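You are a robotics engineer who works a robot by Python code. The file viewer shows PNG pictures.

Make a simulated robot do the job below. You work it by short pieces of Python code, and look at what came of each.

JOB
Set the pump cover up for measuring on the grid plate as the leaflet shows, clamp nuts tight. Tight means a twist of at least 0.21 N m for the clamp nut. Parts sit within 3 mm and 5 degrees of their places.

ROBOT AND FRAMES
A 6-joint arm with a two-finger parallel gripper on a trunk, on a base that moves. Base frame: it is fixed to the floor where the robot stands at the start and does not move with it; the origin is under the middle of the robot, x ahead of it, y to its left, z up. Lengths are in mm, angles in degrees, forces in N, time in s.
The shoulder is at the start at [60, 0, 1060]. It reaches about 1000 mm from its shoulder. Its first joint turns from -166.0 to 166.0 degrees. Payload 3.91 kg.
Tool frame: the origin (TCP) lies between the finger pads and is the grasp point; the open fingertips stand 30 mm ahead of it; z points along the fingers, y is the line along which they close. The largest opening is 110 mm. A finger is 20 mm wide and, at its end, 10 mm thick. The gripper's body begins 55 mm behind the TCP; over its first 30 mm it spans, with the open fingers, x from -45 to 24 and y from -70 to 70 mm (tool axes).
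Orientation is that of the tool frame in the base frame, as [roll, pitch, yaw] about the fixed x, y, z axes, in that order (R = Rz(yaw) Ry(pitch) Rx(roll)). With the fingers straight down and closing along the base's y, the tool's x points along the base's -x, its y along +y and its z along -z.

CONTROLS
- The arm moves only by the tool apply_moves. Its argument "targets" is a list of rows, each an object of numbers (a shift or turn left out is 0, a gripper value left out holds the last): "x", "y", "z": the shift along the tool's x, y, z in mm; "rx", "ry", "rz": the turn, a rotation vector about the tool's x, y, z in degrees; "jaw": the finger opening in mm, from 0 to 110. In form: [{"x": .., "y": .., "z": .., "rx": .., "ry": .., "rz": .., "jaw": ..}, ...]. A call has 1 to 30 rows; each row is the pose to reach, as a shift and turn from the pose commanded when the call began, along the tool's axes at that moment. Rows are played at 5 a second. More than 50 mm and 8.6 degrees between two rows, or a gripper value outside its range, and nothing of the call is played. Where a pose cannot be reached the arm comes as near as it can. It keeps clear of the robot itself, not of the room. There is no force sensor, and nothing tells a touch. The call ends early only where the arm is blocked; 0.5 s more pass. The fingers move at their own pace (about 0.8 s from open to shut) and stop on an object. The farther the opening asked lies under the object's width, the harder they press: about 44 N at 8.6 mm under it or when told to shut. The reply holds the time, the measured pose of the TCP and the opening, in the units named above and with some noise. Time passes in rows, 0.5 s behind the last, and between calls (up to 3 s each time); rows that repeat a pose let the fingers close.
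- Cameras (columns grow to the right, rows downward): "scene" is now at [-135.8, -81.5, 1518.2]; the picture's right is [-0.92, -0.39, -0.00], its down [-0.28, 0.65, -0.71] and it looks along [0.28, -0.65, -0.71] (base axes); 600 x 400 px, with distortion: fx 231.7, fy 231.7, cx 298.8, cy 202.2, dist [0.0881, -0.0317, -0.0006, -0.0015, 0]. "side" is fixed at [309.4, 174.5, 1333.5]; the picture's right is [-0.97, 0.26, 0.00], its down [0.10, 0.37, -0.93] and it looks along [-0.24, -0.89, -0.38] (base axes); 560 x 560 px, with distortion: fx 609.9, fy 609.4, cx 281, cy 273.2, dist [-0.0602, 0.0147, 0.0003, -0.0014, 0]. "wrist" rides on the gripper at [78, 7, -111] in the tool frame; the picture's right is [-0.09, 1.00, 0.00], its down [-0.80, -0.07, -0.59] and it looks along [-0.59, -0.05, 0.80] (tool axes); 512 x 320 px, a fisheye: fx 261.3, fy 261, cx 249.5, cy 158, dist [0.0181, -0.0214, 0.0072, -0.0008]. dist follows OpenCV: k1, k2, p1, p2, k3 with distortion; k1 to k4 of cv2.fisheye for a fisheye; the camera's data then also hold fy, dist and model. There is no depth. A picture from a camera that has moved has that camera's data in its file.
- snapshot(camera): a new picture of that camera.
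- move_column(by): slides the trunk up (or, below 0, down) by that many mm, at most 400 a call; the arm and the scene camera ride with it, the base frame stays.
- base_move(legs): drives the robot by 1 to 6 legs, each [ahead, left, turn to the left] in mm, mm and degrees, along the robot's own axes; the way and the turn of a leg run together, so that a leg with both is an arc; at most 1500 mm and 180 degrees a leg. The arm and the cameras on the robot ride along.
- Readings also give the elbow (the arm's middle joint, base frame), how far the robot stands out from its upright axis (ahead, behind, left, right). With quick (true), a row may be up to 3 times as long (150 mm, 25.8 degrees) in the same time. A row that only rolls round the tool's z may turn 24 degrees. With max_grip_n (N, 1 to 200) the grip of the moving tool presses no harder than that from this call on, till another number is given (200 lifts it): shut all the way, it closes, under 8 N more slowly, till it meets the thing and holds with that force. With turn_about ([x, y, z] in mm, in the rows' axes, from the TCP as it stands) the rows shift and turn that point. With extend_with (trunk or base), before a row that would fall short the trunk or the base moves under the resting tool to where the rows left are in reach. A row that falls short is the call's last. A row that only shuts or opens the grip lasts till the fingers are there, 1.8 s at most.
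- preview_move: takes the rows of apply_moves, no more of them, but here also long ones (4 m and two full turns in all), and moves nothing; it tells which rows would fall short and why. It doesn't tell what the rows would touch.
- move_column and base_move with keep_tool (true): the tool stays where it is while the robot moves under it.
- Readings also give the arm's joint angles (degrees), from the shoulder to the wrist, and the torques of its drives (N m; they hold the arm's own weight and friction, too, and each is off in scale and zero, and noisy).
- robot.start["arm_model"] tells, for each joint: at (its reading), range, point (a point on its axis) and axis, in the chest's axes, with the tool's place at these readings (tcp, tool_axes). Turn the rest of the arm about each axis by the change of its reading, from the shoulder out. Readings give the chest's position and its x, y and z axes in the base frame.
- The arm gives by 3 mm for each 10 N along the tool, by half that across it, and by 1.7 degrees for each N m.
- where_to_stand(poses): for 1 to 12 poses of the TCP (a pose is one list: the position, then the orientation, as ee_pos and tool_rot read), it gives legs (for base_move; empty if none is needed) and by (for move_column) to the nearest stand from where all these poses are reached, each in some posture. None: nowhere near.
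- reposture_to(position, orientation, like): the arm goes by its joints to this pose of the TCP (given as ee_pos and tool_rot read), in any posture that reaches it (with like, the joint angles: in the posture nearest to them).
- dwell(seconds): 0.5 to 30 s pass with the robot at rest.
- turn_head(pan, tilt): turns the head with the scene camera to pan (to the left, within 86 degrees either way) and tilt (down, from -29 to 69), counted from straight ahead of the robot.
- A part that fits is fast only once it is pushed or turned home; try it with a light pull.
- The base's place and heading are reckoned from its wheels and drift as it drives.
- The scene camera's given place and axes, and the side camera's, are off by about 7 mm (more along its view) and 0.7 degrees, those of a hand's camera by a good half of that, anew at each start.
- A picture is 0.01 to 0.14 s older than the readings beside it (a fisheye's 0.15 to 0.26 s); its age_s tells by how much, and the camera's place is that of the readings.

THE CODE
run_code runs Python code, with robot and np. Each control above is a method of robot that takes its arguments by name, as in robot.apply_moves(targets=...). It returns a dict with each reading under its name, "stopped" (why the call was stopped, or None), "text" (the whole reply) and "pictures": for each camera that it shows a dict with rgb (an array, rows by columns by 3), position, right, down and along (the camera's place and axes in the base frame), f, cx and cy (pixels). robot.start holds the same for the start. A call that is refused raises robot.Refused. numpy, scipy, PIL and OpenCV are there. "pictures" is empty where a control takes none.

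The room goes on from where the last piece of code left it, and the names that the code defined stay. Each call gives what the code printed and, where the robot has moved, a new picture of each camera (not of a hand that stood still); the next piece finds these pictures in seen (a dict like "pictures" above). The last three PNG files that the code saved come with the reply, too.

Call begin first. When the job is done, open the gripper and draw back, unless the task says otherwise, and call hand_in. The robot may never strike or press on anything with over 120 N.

Request:
begin()

```text
The code runs in /workdir/runs/start0.
clock: 0.0
ee_pos: [283.2, -336.2, 1245.6]
tool_rot: [-180.0, 0.0, -180.0]
opening: 110.1
joint angles: [46.9, 11.3, 0.0, 77.3, 0.0, 91.4, -46.9]
joint torques: [-0.81, -11.47, 0.14, -14.46, -0.61, -0.02, -0.03]
elbow: [85.1, -26.6, 1492.9]
trunk travel left (down, up): [-475.0, 65.0]
robot x, y, heading: [0.4, -0.1, 0.3]
stands out: [378.0, 280.0, 280.0, 405.0]
chest position: [-0.7, -2.2, 1060.3]
chest axes: [[1.0, 0.0, -0.0001], [0.0, 1.0, 0.0008], [0.0001, -0.0008, 1.0]]
head pan, tilt: [-67.0, 44.9]
at 0 s; pictures: scene, wrist, side
```

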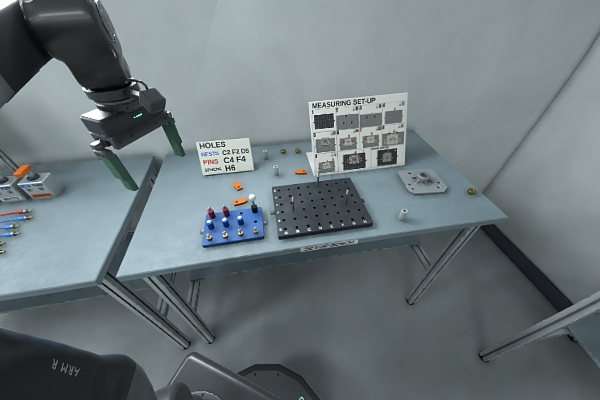

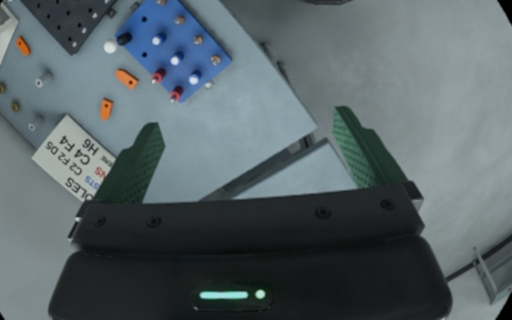

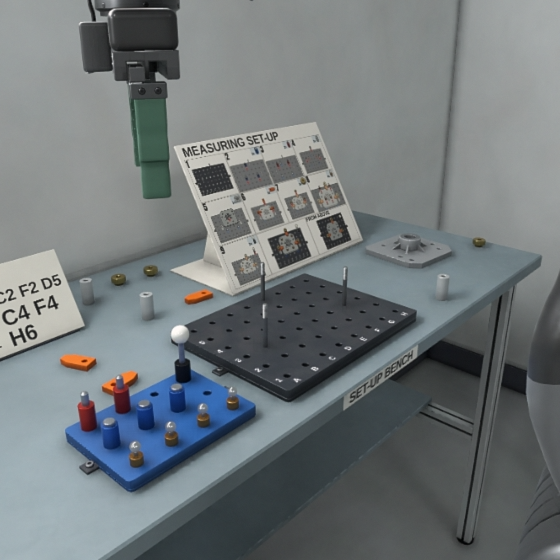

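```python
import numpy as np, cv2, json
from PIL import Image
s=robot.start
for k,v in s.items():
    if k!='pictures': print(k, v)
for c,p in s['pictures'].items():
    print(c,{k:(v if k!='rgb' else v.shape) for k,v in p.items()})
def crop(p,box,sc,name):
    im=Image.fromarray(p['rgb'] if isinstance(p,dict) else p).crop(box)
    im=im.resize((int(im.width*sc),int(im.height*sc)),Image.BICUBIC); im.save(name)
crop(s['pictures']['side'],(160,110,380,310),5,'a.png')
crop(s['pictures']['scene'],(180,80,520,270),4,'b.png')
```

```text
stopped None
text clock: 0.0
ee_pos: [283.2, -336.2, 1245.6]
tool_rot: [-180.0, 0.0, -180.0]
opening: 110.1
joint angles: [46.9, 11.3, 0.0, 77.3, 0.0, 91.4, -46.9]
joint torques: [-0.81, -11.47, 0.14, -14.46, -0.61, -0.02, -0.03]
elbow: [85.1, -26.6, 1492.9]
trunk travel left (down, up): [-475.0, 65.0]
robot x, y, heading: [0.4, -0.1, 0.3]
stands out: [378.0, 280.0, 280.0, 405.0]
chest position: [-0.7, -2.2, 1060.3]
chest axes: [[1.0, 0.0, -0.0001], [0.0, 1.0, 0.0008], [0.0001, -0.0008, 1.0]]
head pan, tilt: [-67.0, 44.9]
clock 0.0
ee_pos [283.2, -336.2, 1245.6]
tool_rot [-180.0, 0.0, -180.0]
opening 110.1
joint angles [46.9, 11.3, 0.0, 77.3, 0.0, 91.4, -46.9]
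joint torques [-0.81, -11.47, 0.14, -14.46, -0.61, -0.02, -0.03]
elbow [85.1, -26.6, 1492.9]
trunk travel left (down, up) [-475.0, 65.0]
robot x, y, heading [0.4, -0.1, 0.3]
stands out [378.0, 280.0, 280.0, 405.0]
chest position [-0.7, -2.2, 1060.3]
chest axes [[1.0, 0.0, -0.0001], [0.0, 1.0, 0.0008], [0.0001, -0.0008, 1.0]]
head pan, tilt [-67.0, 44.9]
arm_model {'at': [46.89, 11.31, 0.0, 77.32, 0.0, 91.37, -46.89], 'range': [[-164.0, 164.0], [-84.0, 118.0], [0.0, 0.0], [2.0, 152.0], [-164.0, 164.0], [-115.0, 115.0], [-172.0, 172.0]], 'point': [[59.9, 0.7, -179.9], [59.9, 0.9, 0.1], [77.2, -17.5, 126.6], [84.0, -24.5, 431.6], [163.5, -109.5, 384.5], [283.2, -332.7, 390.5], [283.2, -332.8, 320.5]], 'axis': [[0.0001, -0.0008, -1.0], [0.7301, 0.6834, -0.0005], [0.0, 0.0, 0.0], [0.7301, 0.6834, -0.0005], [0.6832, -0.7299, 0.0246], [0.7301, 0.6834, -0.0005], [0.0001, -0.0009, -1.0]], 'slides': [False, False, False, False, False, False, False], 'tcp': [283.2, -332.9, 185.5], 'tool_axes': [[-1.0, 0.0, -0.0001], [0.0, 1.0, -0.0009], [0.0001, -0.0009, -1.0]]}
scene {'position': array([-135.8,  -81.5, 1518.2]), 'right': array([-9.207e-01, -3.904e-01, -2.000e-04]), 'down': array([-0.2758,  0.651 , -0.7072]), 'along': array([ 0.2762, -0.651 , -0.707 ]), 'f': 231.7, 'cx': 298.8, 'cy': 202.2, 'fy': 231.7, 'dist': array([ 0.0881, -0.0317, -0.0006, -0.0015,  0.    ]), 'model': 'radial', 'age_s': 0.051, 'rgb': (400, 600, 3)}
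wrist {'position': array([ 206.8, -329.2, 1356.2]), 'right': array([8.660e-02, 9.962e-01, 9.000e-04]), 'down': array([ 0.8006, -0.0701,  0.595 ]), 'along': array([ 0.5928, -0.0508, -0.8037]), 'f': 261.3, 'cx': 249.5, 'cy': 158.0, 'fy': 261.0, 'dist': array([ 0.0181, -0.0214,  0.0072, -0.0008]), 'model': 'fisheye', 'age_s': 0.228, 'rgb': (320, 512, 3)}
side {'position': array([ 309.4,  174.5, 1333.5]), 'right': array([-0.9651,  0.262 ,  0.    ]), 'down': array([ 0.0995,  0.3667, -0.925 ]), 'along': array([-0.2424, -0.8927, -0.3799]), 'f': 609.9, 'cx': 281.0, 'cy': 273.2, 'fy': 609.4, 'dist': array([-0.0602,  0.0147,  0.0003, -0.0014,  0.    ]), 'model': 'radial', 'age_s': 0.086, 'rgb': (560, 560, 3)}
at 0 s; pictures: a.png, b.png
```

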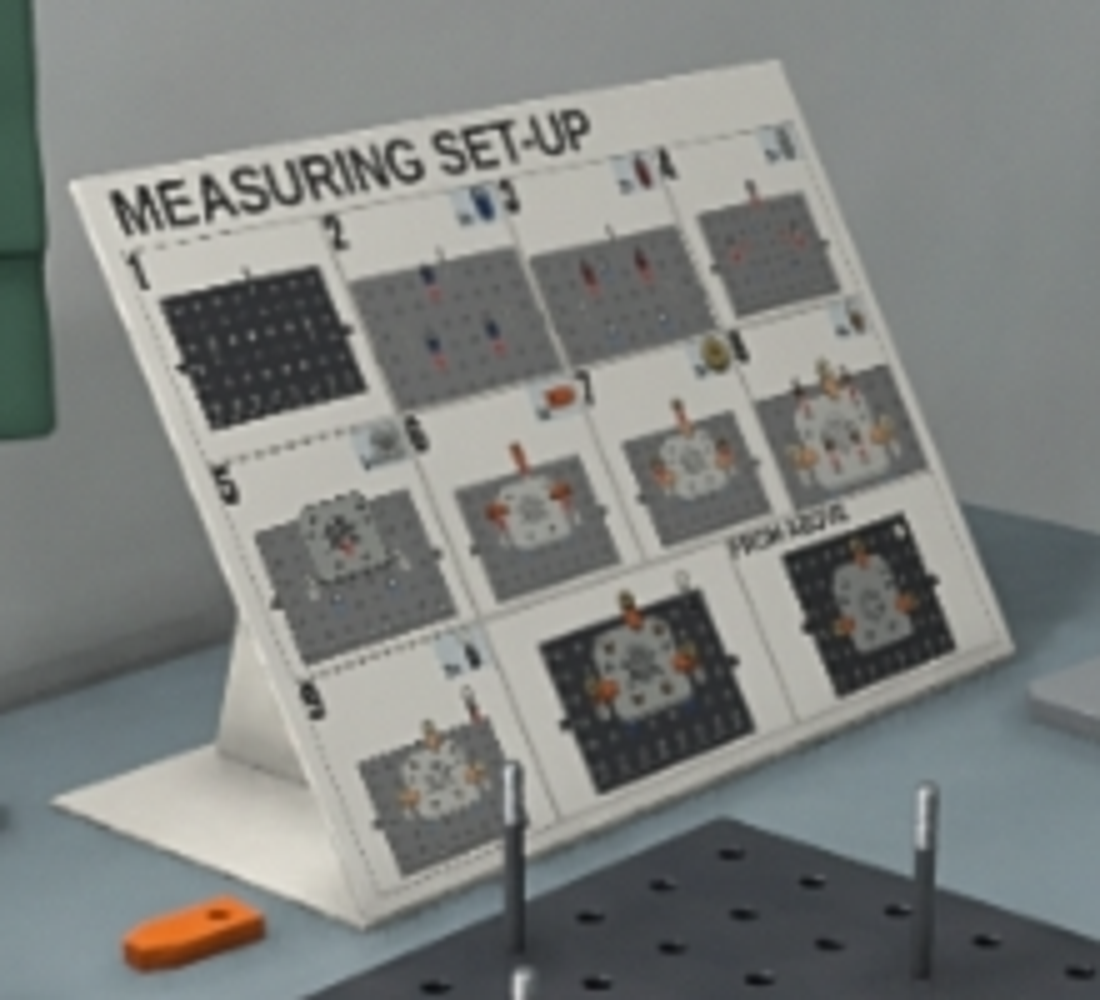

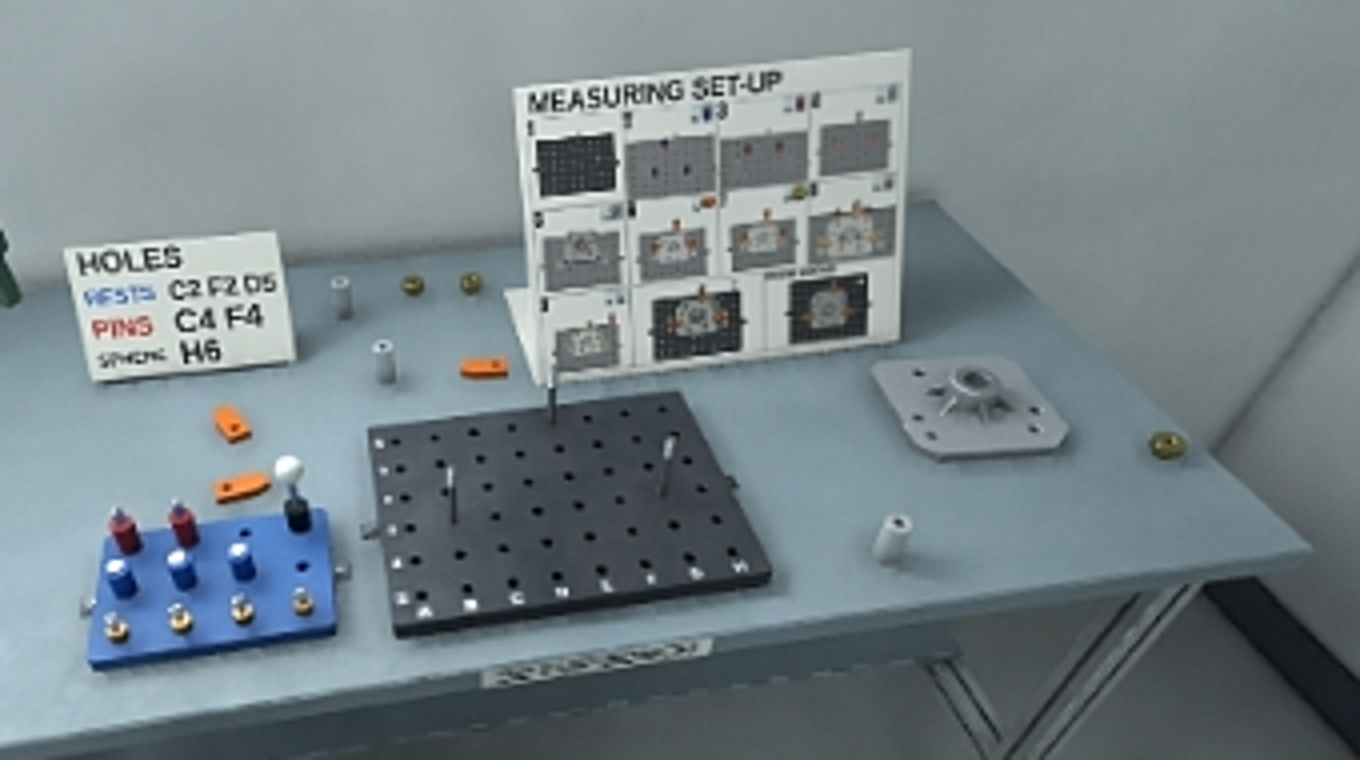

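```python
from scipy.spatial.transform import Rotation as Rot
from scipy.optimize import least_squares
np.set_printoptions(precision=2,suppress=True,linewidth=150)
def Kof(p): return np.array([[p['f'],0,p['cx']],[0,p['fy'],p['cy']],[0,0,1.]])
def Rof(p): return np.array([p['right'],p['down'],p['along']]).T
def ray(p,uv):
    uv=np.array(uv,float).reshape(-1,1,2)
    if p['model']=='fisheye': n=cv2.fisheye.undistortPoints(uv,Kof(p),np.array(p['dist'],float))
    else: n=cv2.undistortPointsIter(uv,Kof(p),np.array(p['dist'],float),None,None,(3,50,1e-9))
    n=n.reshape(-1,2); d=np.c_[n,np.ones(len(n))]@Rof(p).T
    return d/np.linalg.norm(d,axis=1)[:,None]
def proj(p,P):
    P=np.array(P,float).reshape(-1,3); c=(P-p['position'])@Rof(p)
    if p['model']=='fisheye':
        r=np.hypot(c[:,0],c[:,1]); th=np.arctan2(r,c[:,2]); k=p['dist']
        td=th*(1+k[0]*th**2+k[1]*th**4+k[2]*th**6+k[3]*th**8); s=td/np.maximum(r,1e-9)
        return np.c_[p['f']*c[:,0]*s+p['cx'],p['fy']*c[:,1]*s+p['cy']]
    return cv2.projectPoints(c,np.zeros(3),np.zeros(3),Kof(p),np.array(p['dist'],float))[0].reshape(-1,2)
def onz(p,uv,z):
    d=ray(p,uv); t=(z-p['position'][2])/d[:,2]; return p['position']+d*t[:,None]
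def tri(obs):
    A=np.zeros((3,3));b=np.zeros(3)
    for p,uv in obs:
        d=ray(p,uv)[0]; M=np.eye(3)-np.outer(d,d); A+=M; b+=M@p['position']
    X=np.linalg.solve(A,b)
    return X,[float(np.linalg.norm(proj(p,X)[0]-uv).round(2)) for p,uv in obs]
S0=s['pictures']
sc=lambda x,y:(180+x/4-.375,80+y/4-.375)
for n,a,b in [('sphere',sc(289,470),(180,334)),('nutR',sc(1167,443),(479,241)),('nut1',sc(412,285),(118,279)),('nut2',sc(470,283),(151,270)),('plate FL',sc(394,627),(290,392)),('plate FR',sc(770,571),(416,311)),('plate BR',sc(680,393),(305,274)),('leafTL',sc(514,90),(174,146)),('leafTR',sc(910,48),(316,122)),('leafBR',sc(901,340),(363,240)),('leafBL',sc(537,385),(233,295)),('tableFR',sc(1310,548),(541,255)),('cover',sc(972,380),(409,236))]:
    print(n,*tri([(S0['scene'],a),(S0['side'],b)]))
```

```text
sphere [ 250.4  -565.9   945.71] [0.3, 0.8]
nutR [ -503.79 -1023.71   857.23] [0.96, 1.61]
nut1 [ 332.02 -979.44  869.45] [0.76, 1.92]
nut2 [  265.73 -1010.46   870.06] [0.89, 2.17]
plate FL [ 115.6  -493.73  875.38] [0.1, 0.25]
plate FR [-167.29 -685.19  870.8 ] [0.22, 0.44]
plate BR [ -30.97 -901.32  870.52] [0.49, 1.09]
leafTL [ 204.7  -986.12 1124.69] [1.11, 2.29]
leafTR [ -154.37 -1231.24  1123.97] [2.05, 3.52]
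leafBR [ -243.57 -1117.2    852.28] [0.91, 1.79]
leafBL [ 122.61 -867.86  858.02] [0.66, 1.57]
tableFR [-618.1  -935.83  840.84] [0.57, 0.85]
cover [ -311.9  -1013.22   889.81] [0.77, 1.43]
at 0 s; pictures: none, as the robot has not moved
```

```python
import time,datetime
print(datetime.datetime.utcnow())
u=np.array([-0.828,-0.560,0]);v=np.array([0.56,-0.828,0]);C0=np.array([42,-697,0.])
def B0(P): 
    P=np.array(P)-C0; return np.c_[P@u,P@v,P[:,2]]
print(B0(onz(S0['scene'],[(485,357),(410,303),(187,346),(210,341),(190,308)],0)))
print(B0(onz(S0['scene'],[(507,217),(118,278),(412,130),(165,157)],850)))
r=robot.turn_head(pan=-86,tilt=60)
print(r['text'])
Image.fromarray(r['pictures']['scene']['rgb']).resize((1200,800),Image.BICUBIC).save('a.png')
```

```text
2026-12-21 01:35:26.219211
[[ 852.17 -469.66    0.  ]
 [ 612.08 -141.31    0.  ]
 [-734.67 -113.09    0.  ]
 [-613.03 -115.31    0.  ]
 [-748.95   96.05    0.  ]]
[[ 667.51 -177.06  850.  ]
 [-656.51 -163.04  850.  ]
 [ 679.63  494.6   850.  ]
 [-650.45  478.8   850.  ]]
clock: 1.2
ee_pos: [282.9, -336.4, 1245.1]
tool_rot: [179.9, 0.0, -180.0]
opening: 110.1
joint angles: [46.9, 11.3, 0.0, 77.4, 0.0, 91.3, -46.9]
joint torques: [-0.64, -11.31, 0.3, -14.65, -0.67, 0.02, 0.0]
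elbow: [85.1, -26.6, 1492.9]
trunk travel left (down, up): [-475.0, 65.0]
robot x, y, heading: [0.4, -0.1, 0.3]
stands out: [378.0, 280.0, 280.0, 405.0]
chest position: [-0.7, -2.2, 1060.3]
chest axes: [[1.0, 0.0, -0.0001], [0.0, 1.0, 0.0008], [0.0001, -0.0008, 1.0]]
head pan, tilt: [-85.9, 60.1]
Traceback (most recent call last):
  File "code3", line 11, in <module>
    Image.fromarray(r['pictures']['scene']['rgb']).resize((1200,800),Image.BICUBIC).save('a.png')
                    ~~~~~~~~~~~~~^^^^^^^^^
KeyError: 'scene'
at 1 s; pictures: scene, wrist, side
```

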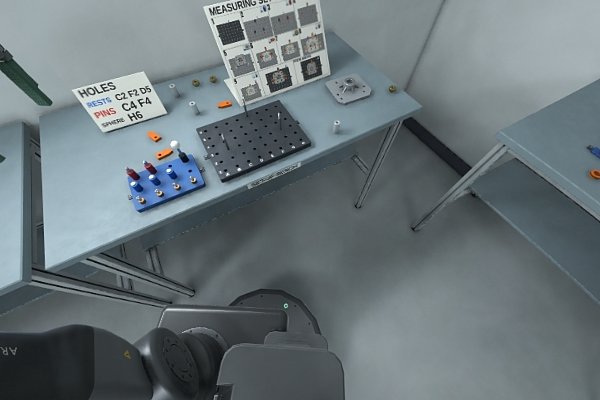

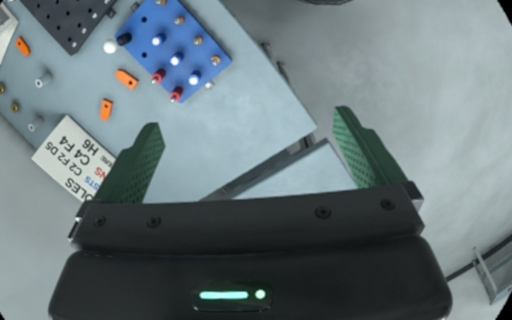

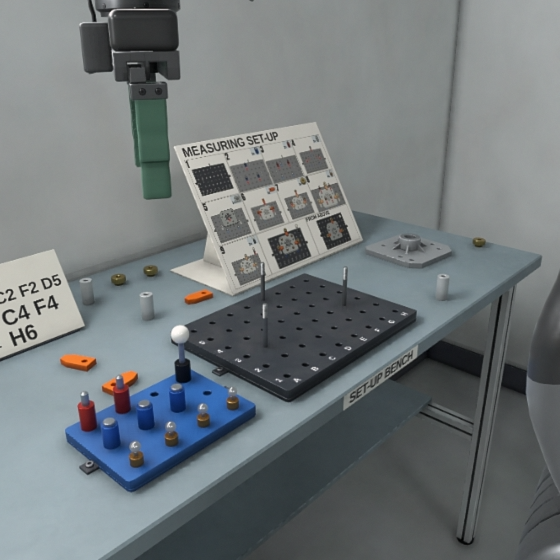

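```python
r=robot.base_move(legs=[[0,0,-56.2],[110,-370,0]])
print(r['text'])
r=robot.turn_head(pan=0,tilt=55)
```

```text
clock: 6.5
ee_pos: [-392.3, -721.5, 1245.1]
tool_rot: [179.9, -0.1, 122.6]
opening: 110.1
joint angles: [47.0, 11.3, 0.0, 77.3, 0.0, 91.4, -47.0]
joint torques: [-0.48, -11.38, 0.27, -14.57, -0.65, 0.01, 0.05]
elbow: [-238.3, -389.7, 1489.5]
trunk travel left (down, up): [-475.0, 65.0]
robot x, y, heading: [-262.5, -304.2, -57.4]
stands out: [378.0, 280.0, 280.0, 405.0]
chest position: [-263.4, -304.0, 1059.1]
chest axes: [[0.5394, -0.842, -0.0001], [0.842, 0.5394, 0.0009], [-0.0007, -0.0006, 1.0]]
head pan, tilt: [-85.9, 60.1]
at 8 s; pictures: scene, wrist, side
```

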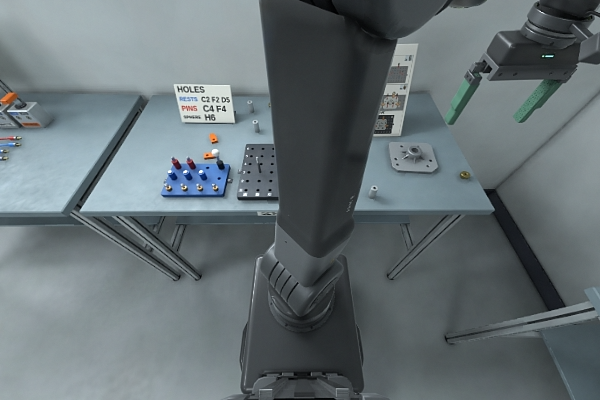

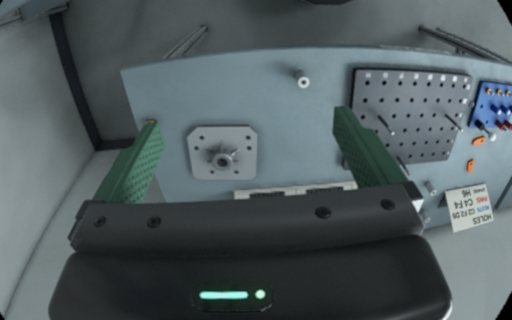

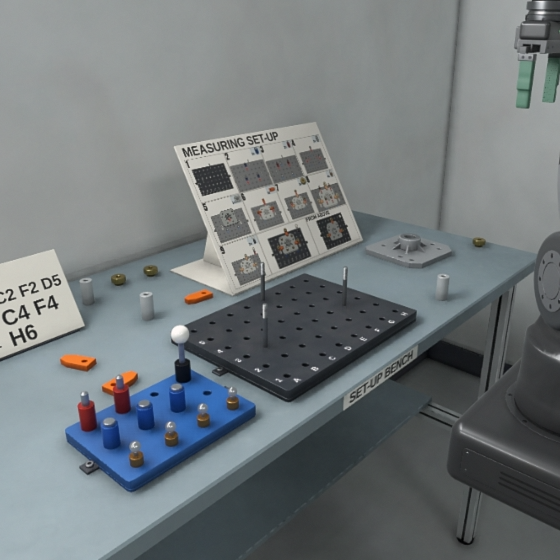

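```python
class G: pass
G.RW=np.array([u,v,[0,0,1.]]).T; 
G.RW[:,0]/=np.linalg.norm(G.RW[:,0]); G.RW[:,1]/=np.linalg.norm(G.RW[:,1]); G.OW=C0.copy()
def toW(P): return (np.array(P,float)-G.OW)@G.RW
def toB(P): return np.array(P,float)@G.RW.T+G.OW
def rpy(a): return Rot.from_euler('xyz',a,degrees=True).as_matrix()
def rv(a): return Rot.from_rotvec(np.radians(a)).as_matrix()
def torv(R): return np.degrees(Rot.from_matrix(R).as_rotvec())
RD=np.array([[0,-1,0],[-1,0,0],[0,0,-1.]]).T   # tool x=-v, y=-u, z down
def RT(yaw=0,pitch=0,roll=0):
    # bench-frame tool orientation; pitch>0 swings fingers away from the camera side
    return rv([0,0,yaw])@rv([pitch,0,0])@rv([0,roll,0])@RD
G.last=r
def meas(r=None):
    r=r or G.last
    return toW(r['ee_pos']),G.RW.T@rpy(r['tool_rot'])
def sync():
    G.cp,G.cR=meas()
def rows_to(P,R,step=40,astep=8,p0=None,R0=None):
    p0=G.cp if p0 is None else p0; R0=G.cR if R0 is None else R0
    d=np.array(P,float)-p0; w=torv(R0.T@R)
    a=np.linalg.norm(w)
    if a>1e-6 and np.linalg.norm(w[:2])<1e-3*a and np.linalg.norm(d)<1e-6: astep=max(astep,astep*2.5)
    n=max(1,int(np.ceil(np.linalg.norm(d)/step)),int(np.ceil(a/astep)))
    return [(p0+d*i/n,R0@rv(w*i/n)) for i in range(1,n+1)]
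def play(poses,jaw=None,**kw):
    out=None
    for k in range(0,len(poses),30):
        ch=poses[k:k+30]; rows=[]
        for q in ch:
            d=G.cR.T@(q[0]-G.cp); w=torv(G.cR.T@q[1])
            row=dict(x=float(d[0]),y=float(d[1]),z=float(d[2]),rx=float(w[0]),ry=float(w[1]),rz=float(w[2]))
            if len(q)>2 and q[2] is not None: row['jaw']=float(q[2])
            elif jaw is not None: row['jaw']=float(jaw)
            rows.append(row)
        out=robot.apply_moves(targets=rows,**kw); G.last=out
        G.cp,G.cR=np.array(ch[-1][0],float),ch[-1][1]
        if out['stopped'] or 'short' in out['text']:
            print('STOP',out['stopped'],out['text'][:400]); sync(); raise RuntimeError('stopped')
    return out
def goto(P,R=None,step=40,astep=8,jaw=None,**kw):
    R=G.cR if R is None else R
    return play(rows_to(P,R,step,astep),jaw=jaw,**kw)
def st(tag=''):
    p,R=meas(); print(tag,'tcp',p,'err',p-G.cp,'rot err',torv(R@G.cR.T),'open',G.last['opening'],'q',G.last['joint angles'])
sync(); print(G.cp,G.cR, toW(r['chest position']))
r=goto([0,-60,1200],RT(0))
print(r['text']); print(r.keys(), r['pictures'].keys()); st()
for i in range(5):
    r=robot.snapshot(camera='wrist'); p=r['pictures']['wrist']
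    print(r.get('ee_pos'),r.get('tool_rot'),p['position'],p['along']*100,p['right']*100,p['age_s'])
print(r['text'])
```

```text
[ 373.31 -222.9  1245.2 ] [[-0.03 -1.   -0.  ]
 [-1.    0.03 -0.  ]
 [ 0.    0.   -1.  ]] [  32.72 -496.57 1059.1 ]
clock: 11.2
ee_pos: [8.3, -647.4, 1200.1]
tool_rot: [-179.9, -0.1, 124.1]
opening: 110.1
joint angles: [-16.6, 9.1, 0.0, 86.9, -0.1, 84.0, 15.2]
joint torques: [-0.5, -10.63, 0.26, -13.69, -0.52, -0.08, -0.01]
elbow: [-218.1, -364.7, 1490.9]
joints allow a turn about the tool's z of: [150.0, -180.0]
trunk travel left (down, up): [-475.0, 65.0]
robot x, y, heading: [-262.6, -304.2, -57.4]
stands out: [480.0, 280.0, 280.0, 280.0]
chest position: [-261.8, -304.3, 1059.6]
chest axes: [[0.5394, -0.842, -0.0003], [0.842, 0.5394, -0.0001], [0.0002, -0.0002, 1.0]]
head pan, tilt: [0.0, 55.1]
dict_keys(['stopped', 'text', 'clock', 'ee_pos', 'tool_rot', 'opening', 'joint angles', 'joint torques', 'elbow', "joints allow a turn about the tool's z of", 'trunk travel left (down, up)', 'robot x, y, heading', 'stands out', 'chest position', 'chest axes', 'head pan, tilt', 'pictures']) dict_keys([])
 tcp [   0.13  -59.97 1200.1 ] err [0.13 0.03 0.1 ] rot err [-0.1  -0.1   0.03] open 110.1 q [-16.6, 9.1, 0.0, 86.9, -0.1, 84.0, 15.2]
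None None [ -28.5 -578.5 1311.4] [ 28.64 -52.19 -80.36] [87.54 48.33 -0.19] 0.221
None None [ -28.5 -578.5 1311.4] [ 28.64 -52.19 -80.36] [87.54 48.33 -0.19] 0.221
None None [ -28.5 -578.5 1311.4] [ 28.64 -52.19 -80.36] [87.54 48.33 -0.19] 0.221
None None [ -28.5 -578.5 1311.4] [ 28.64 -52.19 -80.36] [87.54 48.33 -0.19] 0.221
None None [ -28.5 -578.5 1311.4] [ 28.64 -52.19 -80.36] [87.54 48.33 -0.19] 0.221
taken
at 11 s; pictures: scene, wrist, side
```

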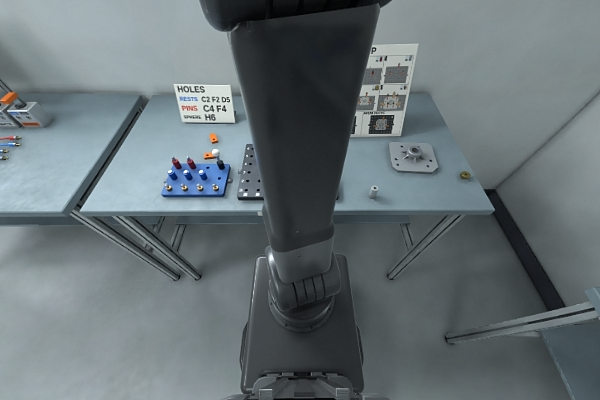

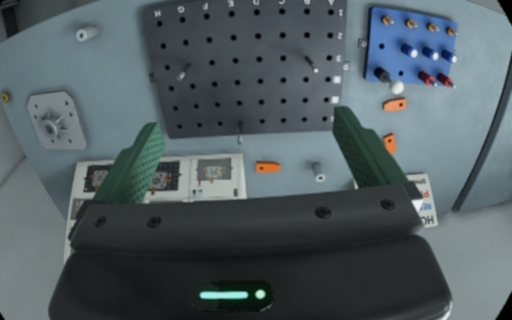

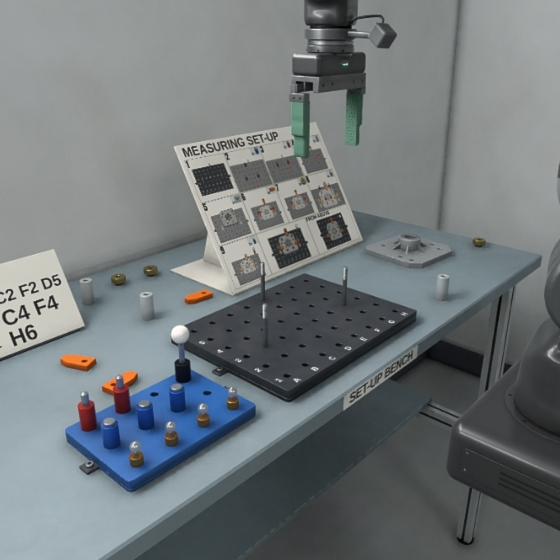

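```python
G.views=[]
def snap(cam='wrist'):
    p=dict(robot.snapshot(camera=cam)['pictures'][cam])
    p['base']={k:np.array(p[k],float) for k in('position','right','down','along')}
    p['position']=toW(p['position'])
    for k in('right','down','along'): p[k]=np.array(p[k])@G.RW
    p['tp'],p['tR']=meas(); p['open']=G.last['opening']; p['cp']=G.cp.copy(); p['cR']=G.cR.copy()
    return p
def rect(p,O,ex,ey,w,h,sc=4,interp=cv2.INTER_CUBIC):
    # O: top-left 3D; ex: right, ey: down
    xs,ys=np.meshgrid((np.arange(int(w*sc))+.5)/sc,(np.arange(int(h*sc))+.5)/sc)
    P=np.array(O,float)+xs.reshape(-1,1)*np.array(ex)+ys.reshape(-1,1)*np.array(ey)
    m=proj(p,P).astype(np.float32).reshape(xs.shape+(2,))
    return cv2.remap(p['rgb'],m[...,0],m[...,1],interp)
def save(a,n='a.png'): Image.fromarray(np.ascontiguousarray(a)).save(n)
p=snap(); 
print(proj(p,[[29,187,856],[472,188,856]]), onz(p,[(245,153),(75,163)],858))
LU=np.array([0,.47,.883]);LN=np.array([0,-.883,.47]);LB=np.array([29,187,856.])
CAM=np.array([76.4,7,-110.6])
def leafview(a,sv,D,pitch=38):
    T=LB+np.array([a,0,0])+LU*sv; R=RT(0,pitch)
    d=R@np.array([-.395,0,.918]); cam=T-d*D
    return cam-R@CAM,R
G.leaf={}
for a in (110,330):
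    P,R=leafview(a,225,230); print(P)
    goto(P,R); p=snap(); G.leaf[(a,225)]=p; st()
    save(rect(p,LB+[a-130,0,0]+LU*(225+70),[1,0,0],-LU,260,140,5),f'l{a}.png')
```

```text
[[246.37 153.99]
 [ 78.2  167.07]] [[ 31.48 182.72 858.  ]
 [473.51 172.84 858.  ]]
[ 146.    219.46 1125.01]
 tcp [ 143.68  222.62 1124.1 ] err [-2.32  3.16 -0.91] rot err [-0.1  -0.08  0.07] open 110.1 q [3.5, 35.3, 0.0, 70.8, 5.1, 36.0, -8.0]
[ 366.    219.46 1125.01]
 tcp [ 363.97  220.43 1126.2 ] err [-2.03  0.97  1.19] rot err [-0.1  -0.    0.13] open 110.1 q [25.0, 45.2, 0.0, 50.9, 20.7, 50.8, -34.8]
at 16 s; pictures: scene, wrist, side, l110.png, l330.png
```

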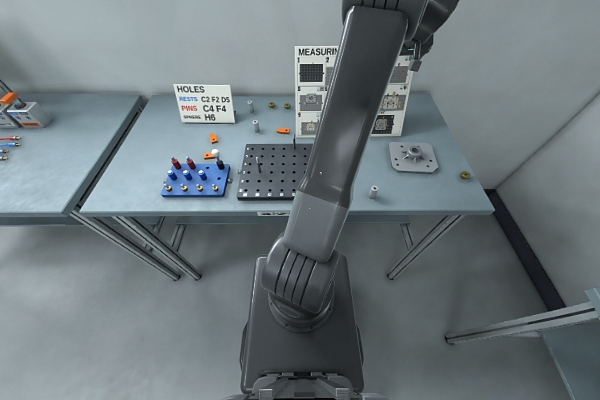

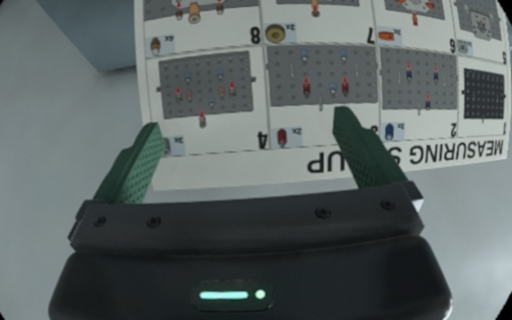

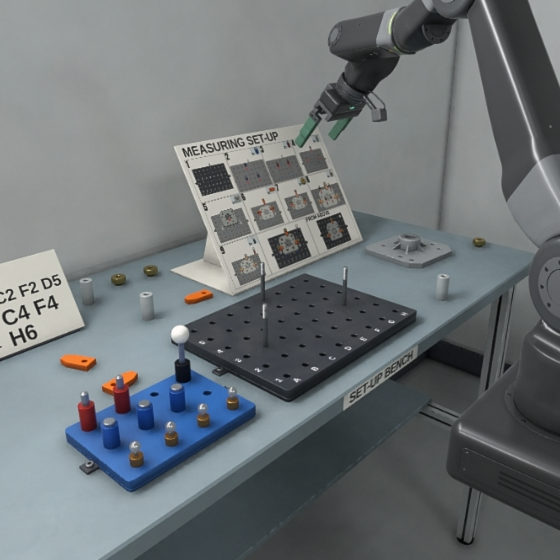

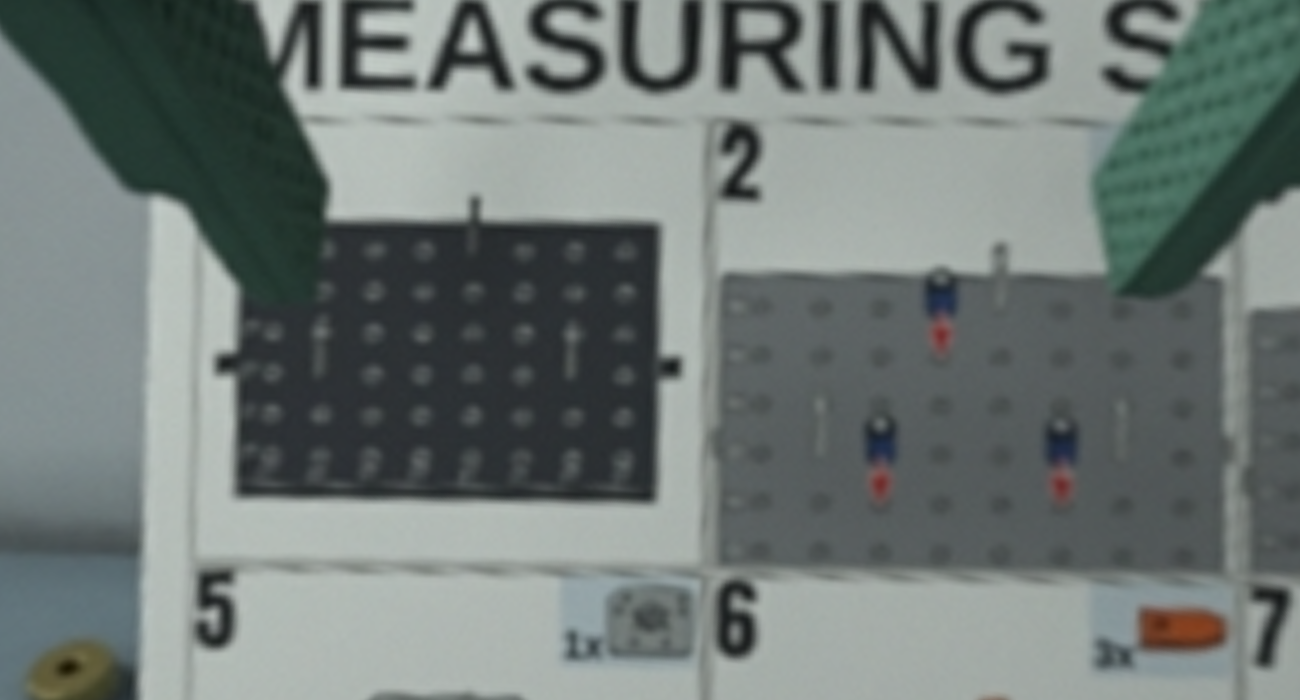

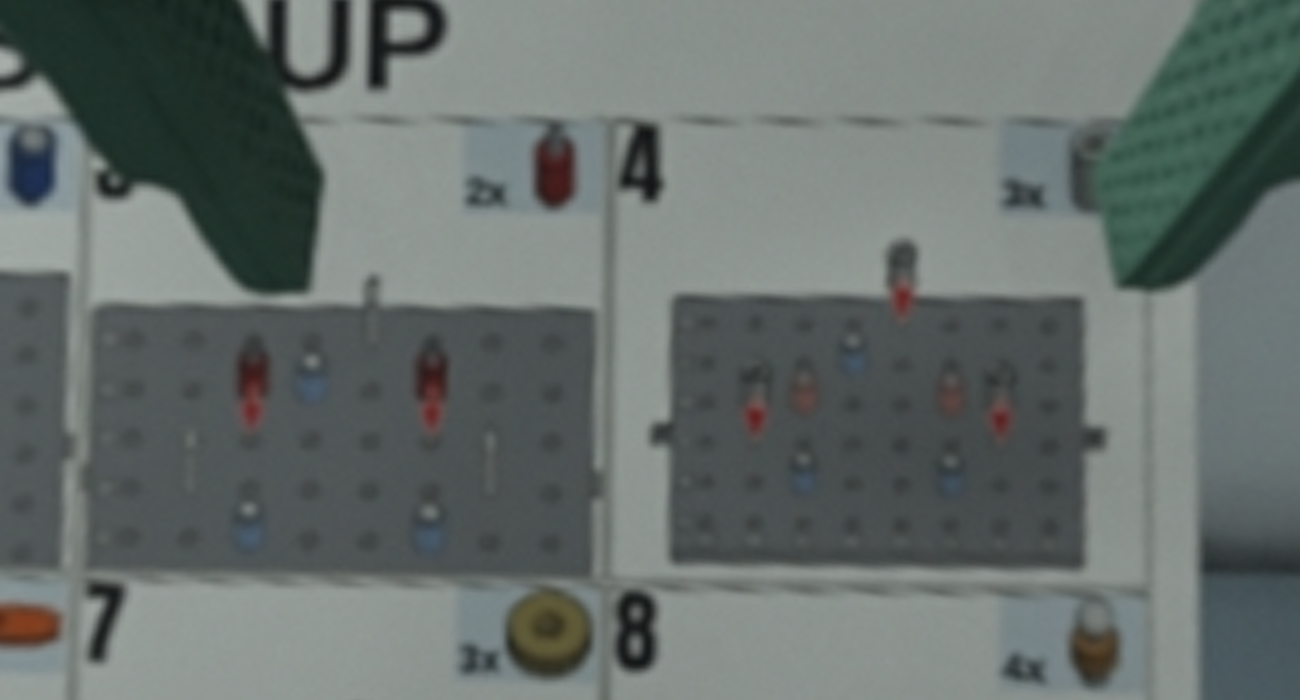

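```python
r=robot.dwell(seconds=1); G.last=r; st('after dwell')
def enh(a,g=1.0):
    a=a.astype(np.float32); b=cv2.GaussianBlur(a,(0,0),5); a=a+1.0*(a-b)
    return np.clip(a*g,0,255).astype(np.uint8)
for a in (380,275,165,65):
    P,R=leafview(a,130,212); 
    goto(P,R); p=snap(); G.leaf[(a,130)]=p; st()
ims=[enh(rect(G.leaf[(a,130)],LB+[a-62,0,0]+LU*(135+55),[1,0,0],-LU,124,104,7),1.4) for a in (65,165,275,380)]
save(np.hstack(ims[:2]),'a.png');save(np.hstack(ims[2:]),'b.png')
```

```text
after dwell tcp [ 365.67  221.7  1126.1 ] err [-0.33  2.23  1.09] rot err [-0.1  -0.    0.13] open 110.1 q [25.0, 45.2, 0.0, 50.8, 20.7, 50.8, -34.8]
 tcp [ 415.14  191.14 1032.4 ] err [-0.86  0.54 -0.08] rot err [-0.1  -0.    0.13] open 110.1 q [30.5, 50.7, 0.0, 55.2, 28.0, 44.0, -47.1]
 tcp [ 310.33  190.92 1032.9 ] err [-0.67  0.33  0.42] rot err [-0.   -0.08 -0.13] open 110.1 q [21.6, 44.1, 0.0, 68.1, 24.9, 34.5, -39.4]
 tcp [ 199.72  191.6  1035.6 ] err [-1.28  1.01  3.12] rot err [ 0.   -0.08 -0.03] open 110.1 q [10.0, 39.6, 0.0, 77.8, 15.9, 26.0, -23.4]
 tcp [ 101.2   190.87 1034.  ] err [0.2  0.28 1.52] rot err [ 0.   -0.08 -0.03] open 110.1 q [-1.2, 37.5, 0.0, 84.8, 0.3, 19.7, -0.5]
at 22 s; pictures: scene, wrist, side, a.png, b.png
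```

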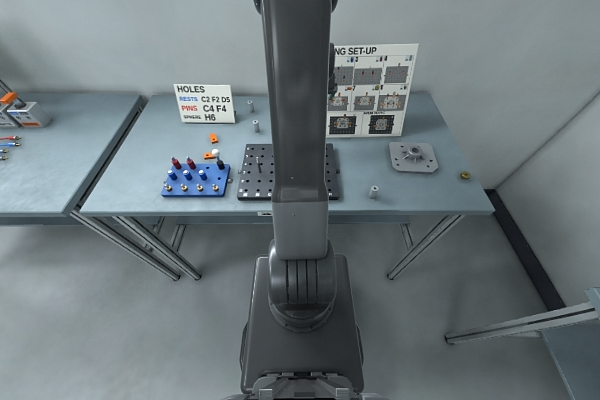

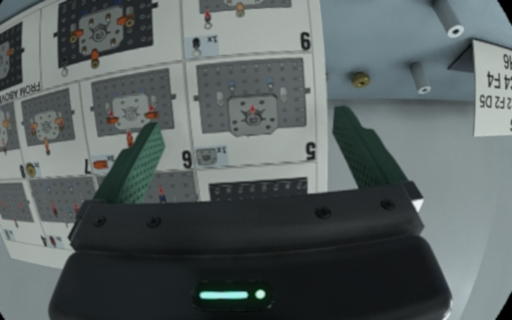

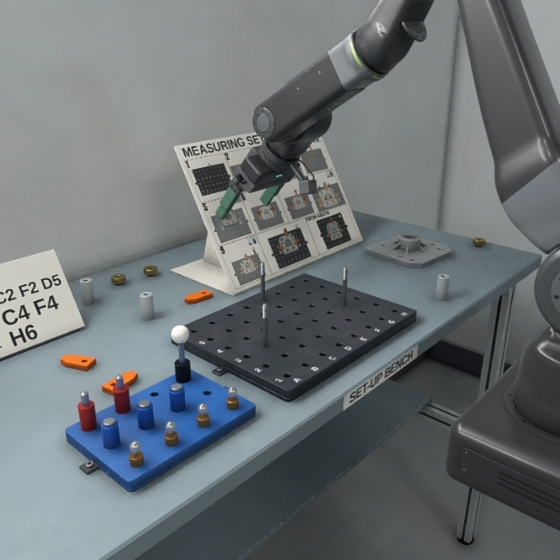

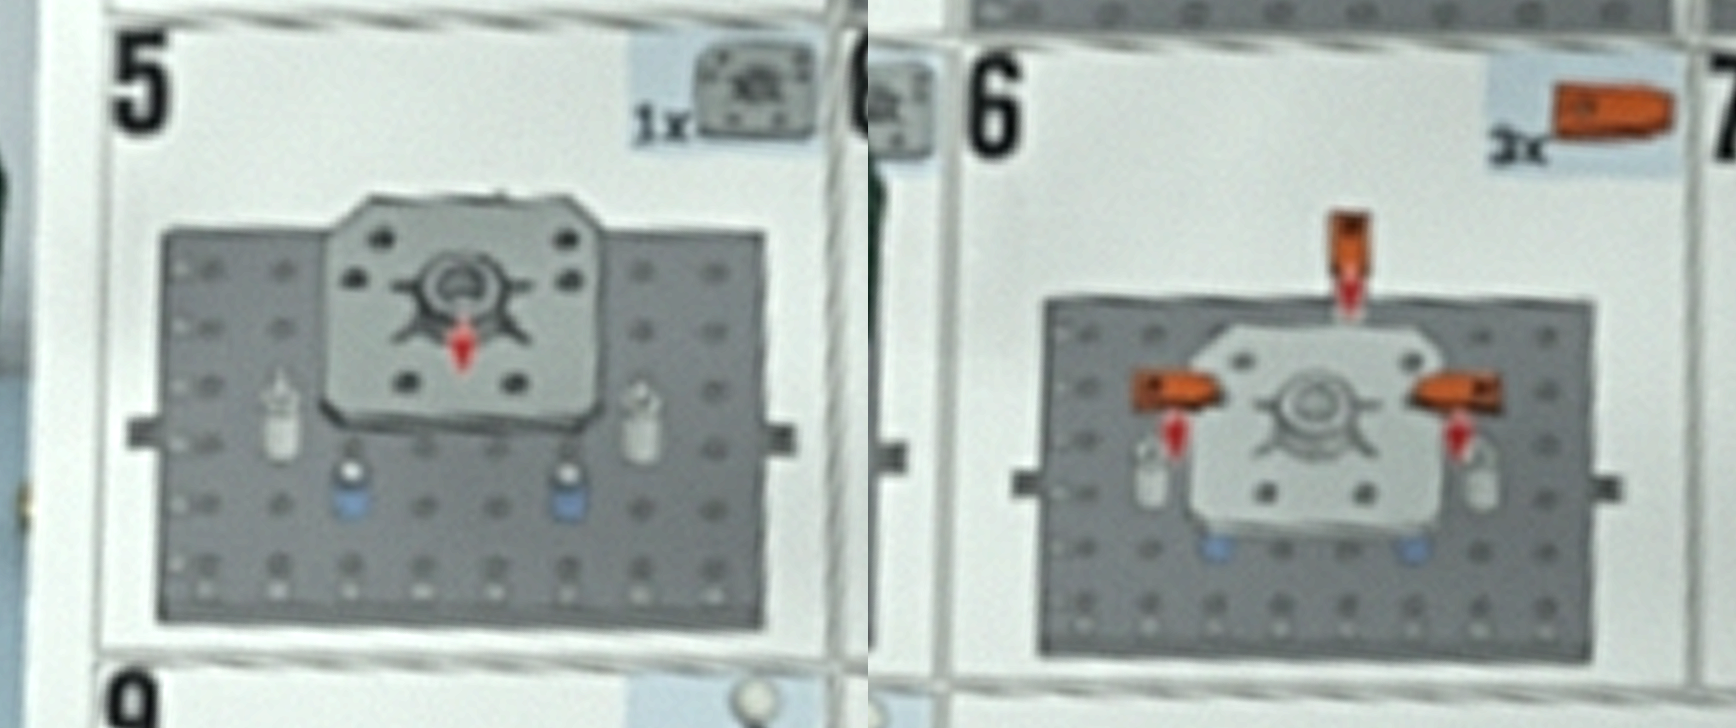

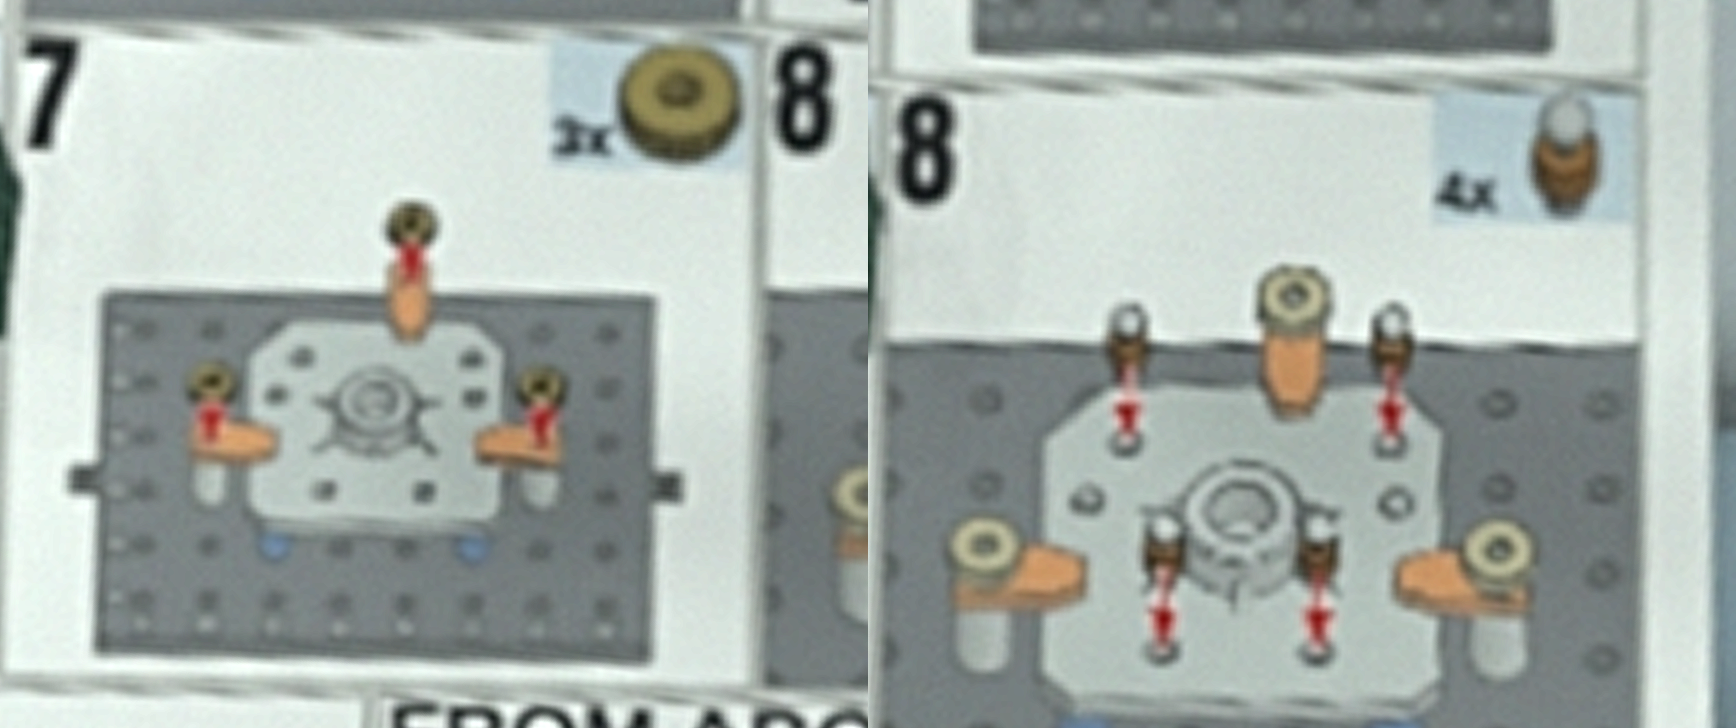

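```python
for a in (75,200,350):
    P,R=leafview(a,80,212); 
    goto(P,R); p=snap(); G.leaf[(a,80)]=p; st()
ims=[enh(rect(G.leaf[(a,80)],LB+[a-75,0,0]+LU*(100),[1,0,0],-LU,150,104,8),1.25) for a in (75,200,350)]
save(ims[0],'a.png');save(ims[1],'b.png');save(ims[2],'c.png')
```

```text
tcp [110.64 167.7  989.9 ] err [-0.36  0.61  1.57] rot err [ 0.   -0.08 -0.03] open 110.1 q [0.1, 39.4, 0.0, 90.0, 4.0, 12.5, -5.2]
 tcp [237.33 165.8  989.2 ] err [ 1.33 -1.29  0.87] rot err [0.1  0.   0.23] open 110.1 q [15.3, 42.2, 0.0, 80.0, 26.9, 23.2, -38.5]
 tcp [385.02 169.98 988.3 ] err [-0.98  2.89 -0.03] rot err [-0.   -0.   -0.07] open 110.1 q [29.5, 49.9, 0.0, 64.1, 32.0, 36.5, -52.0]
at 26 s; pictures: scene, wrist, side, a.png, b.png, c.png
```

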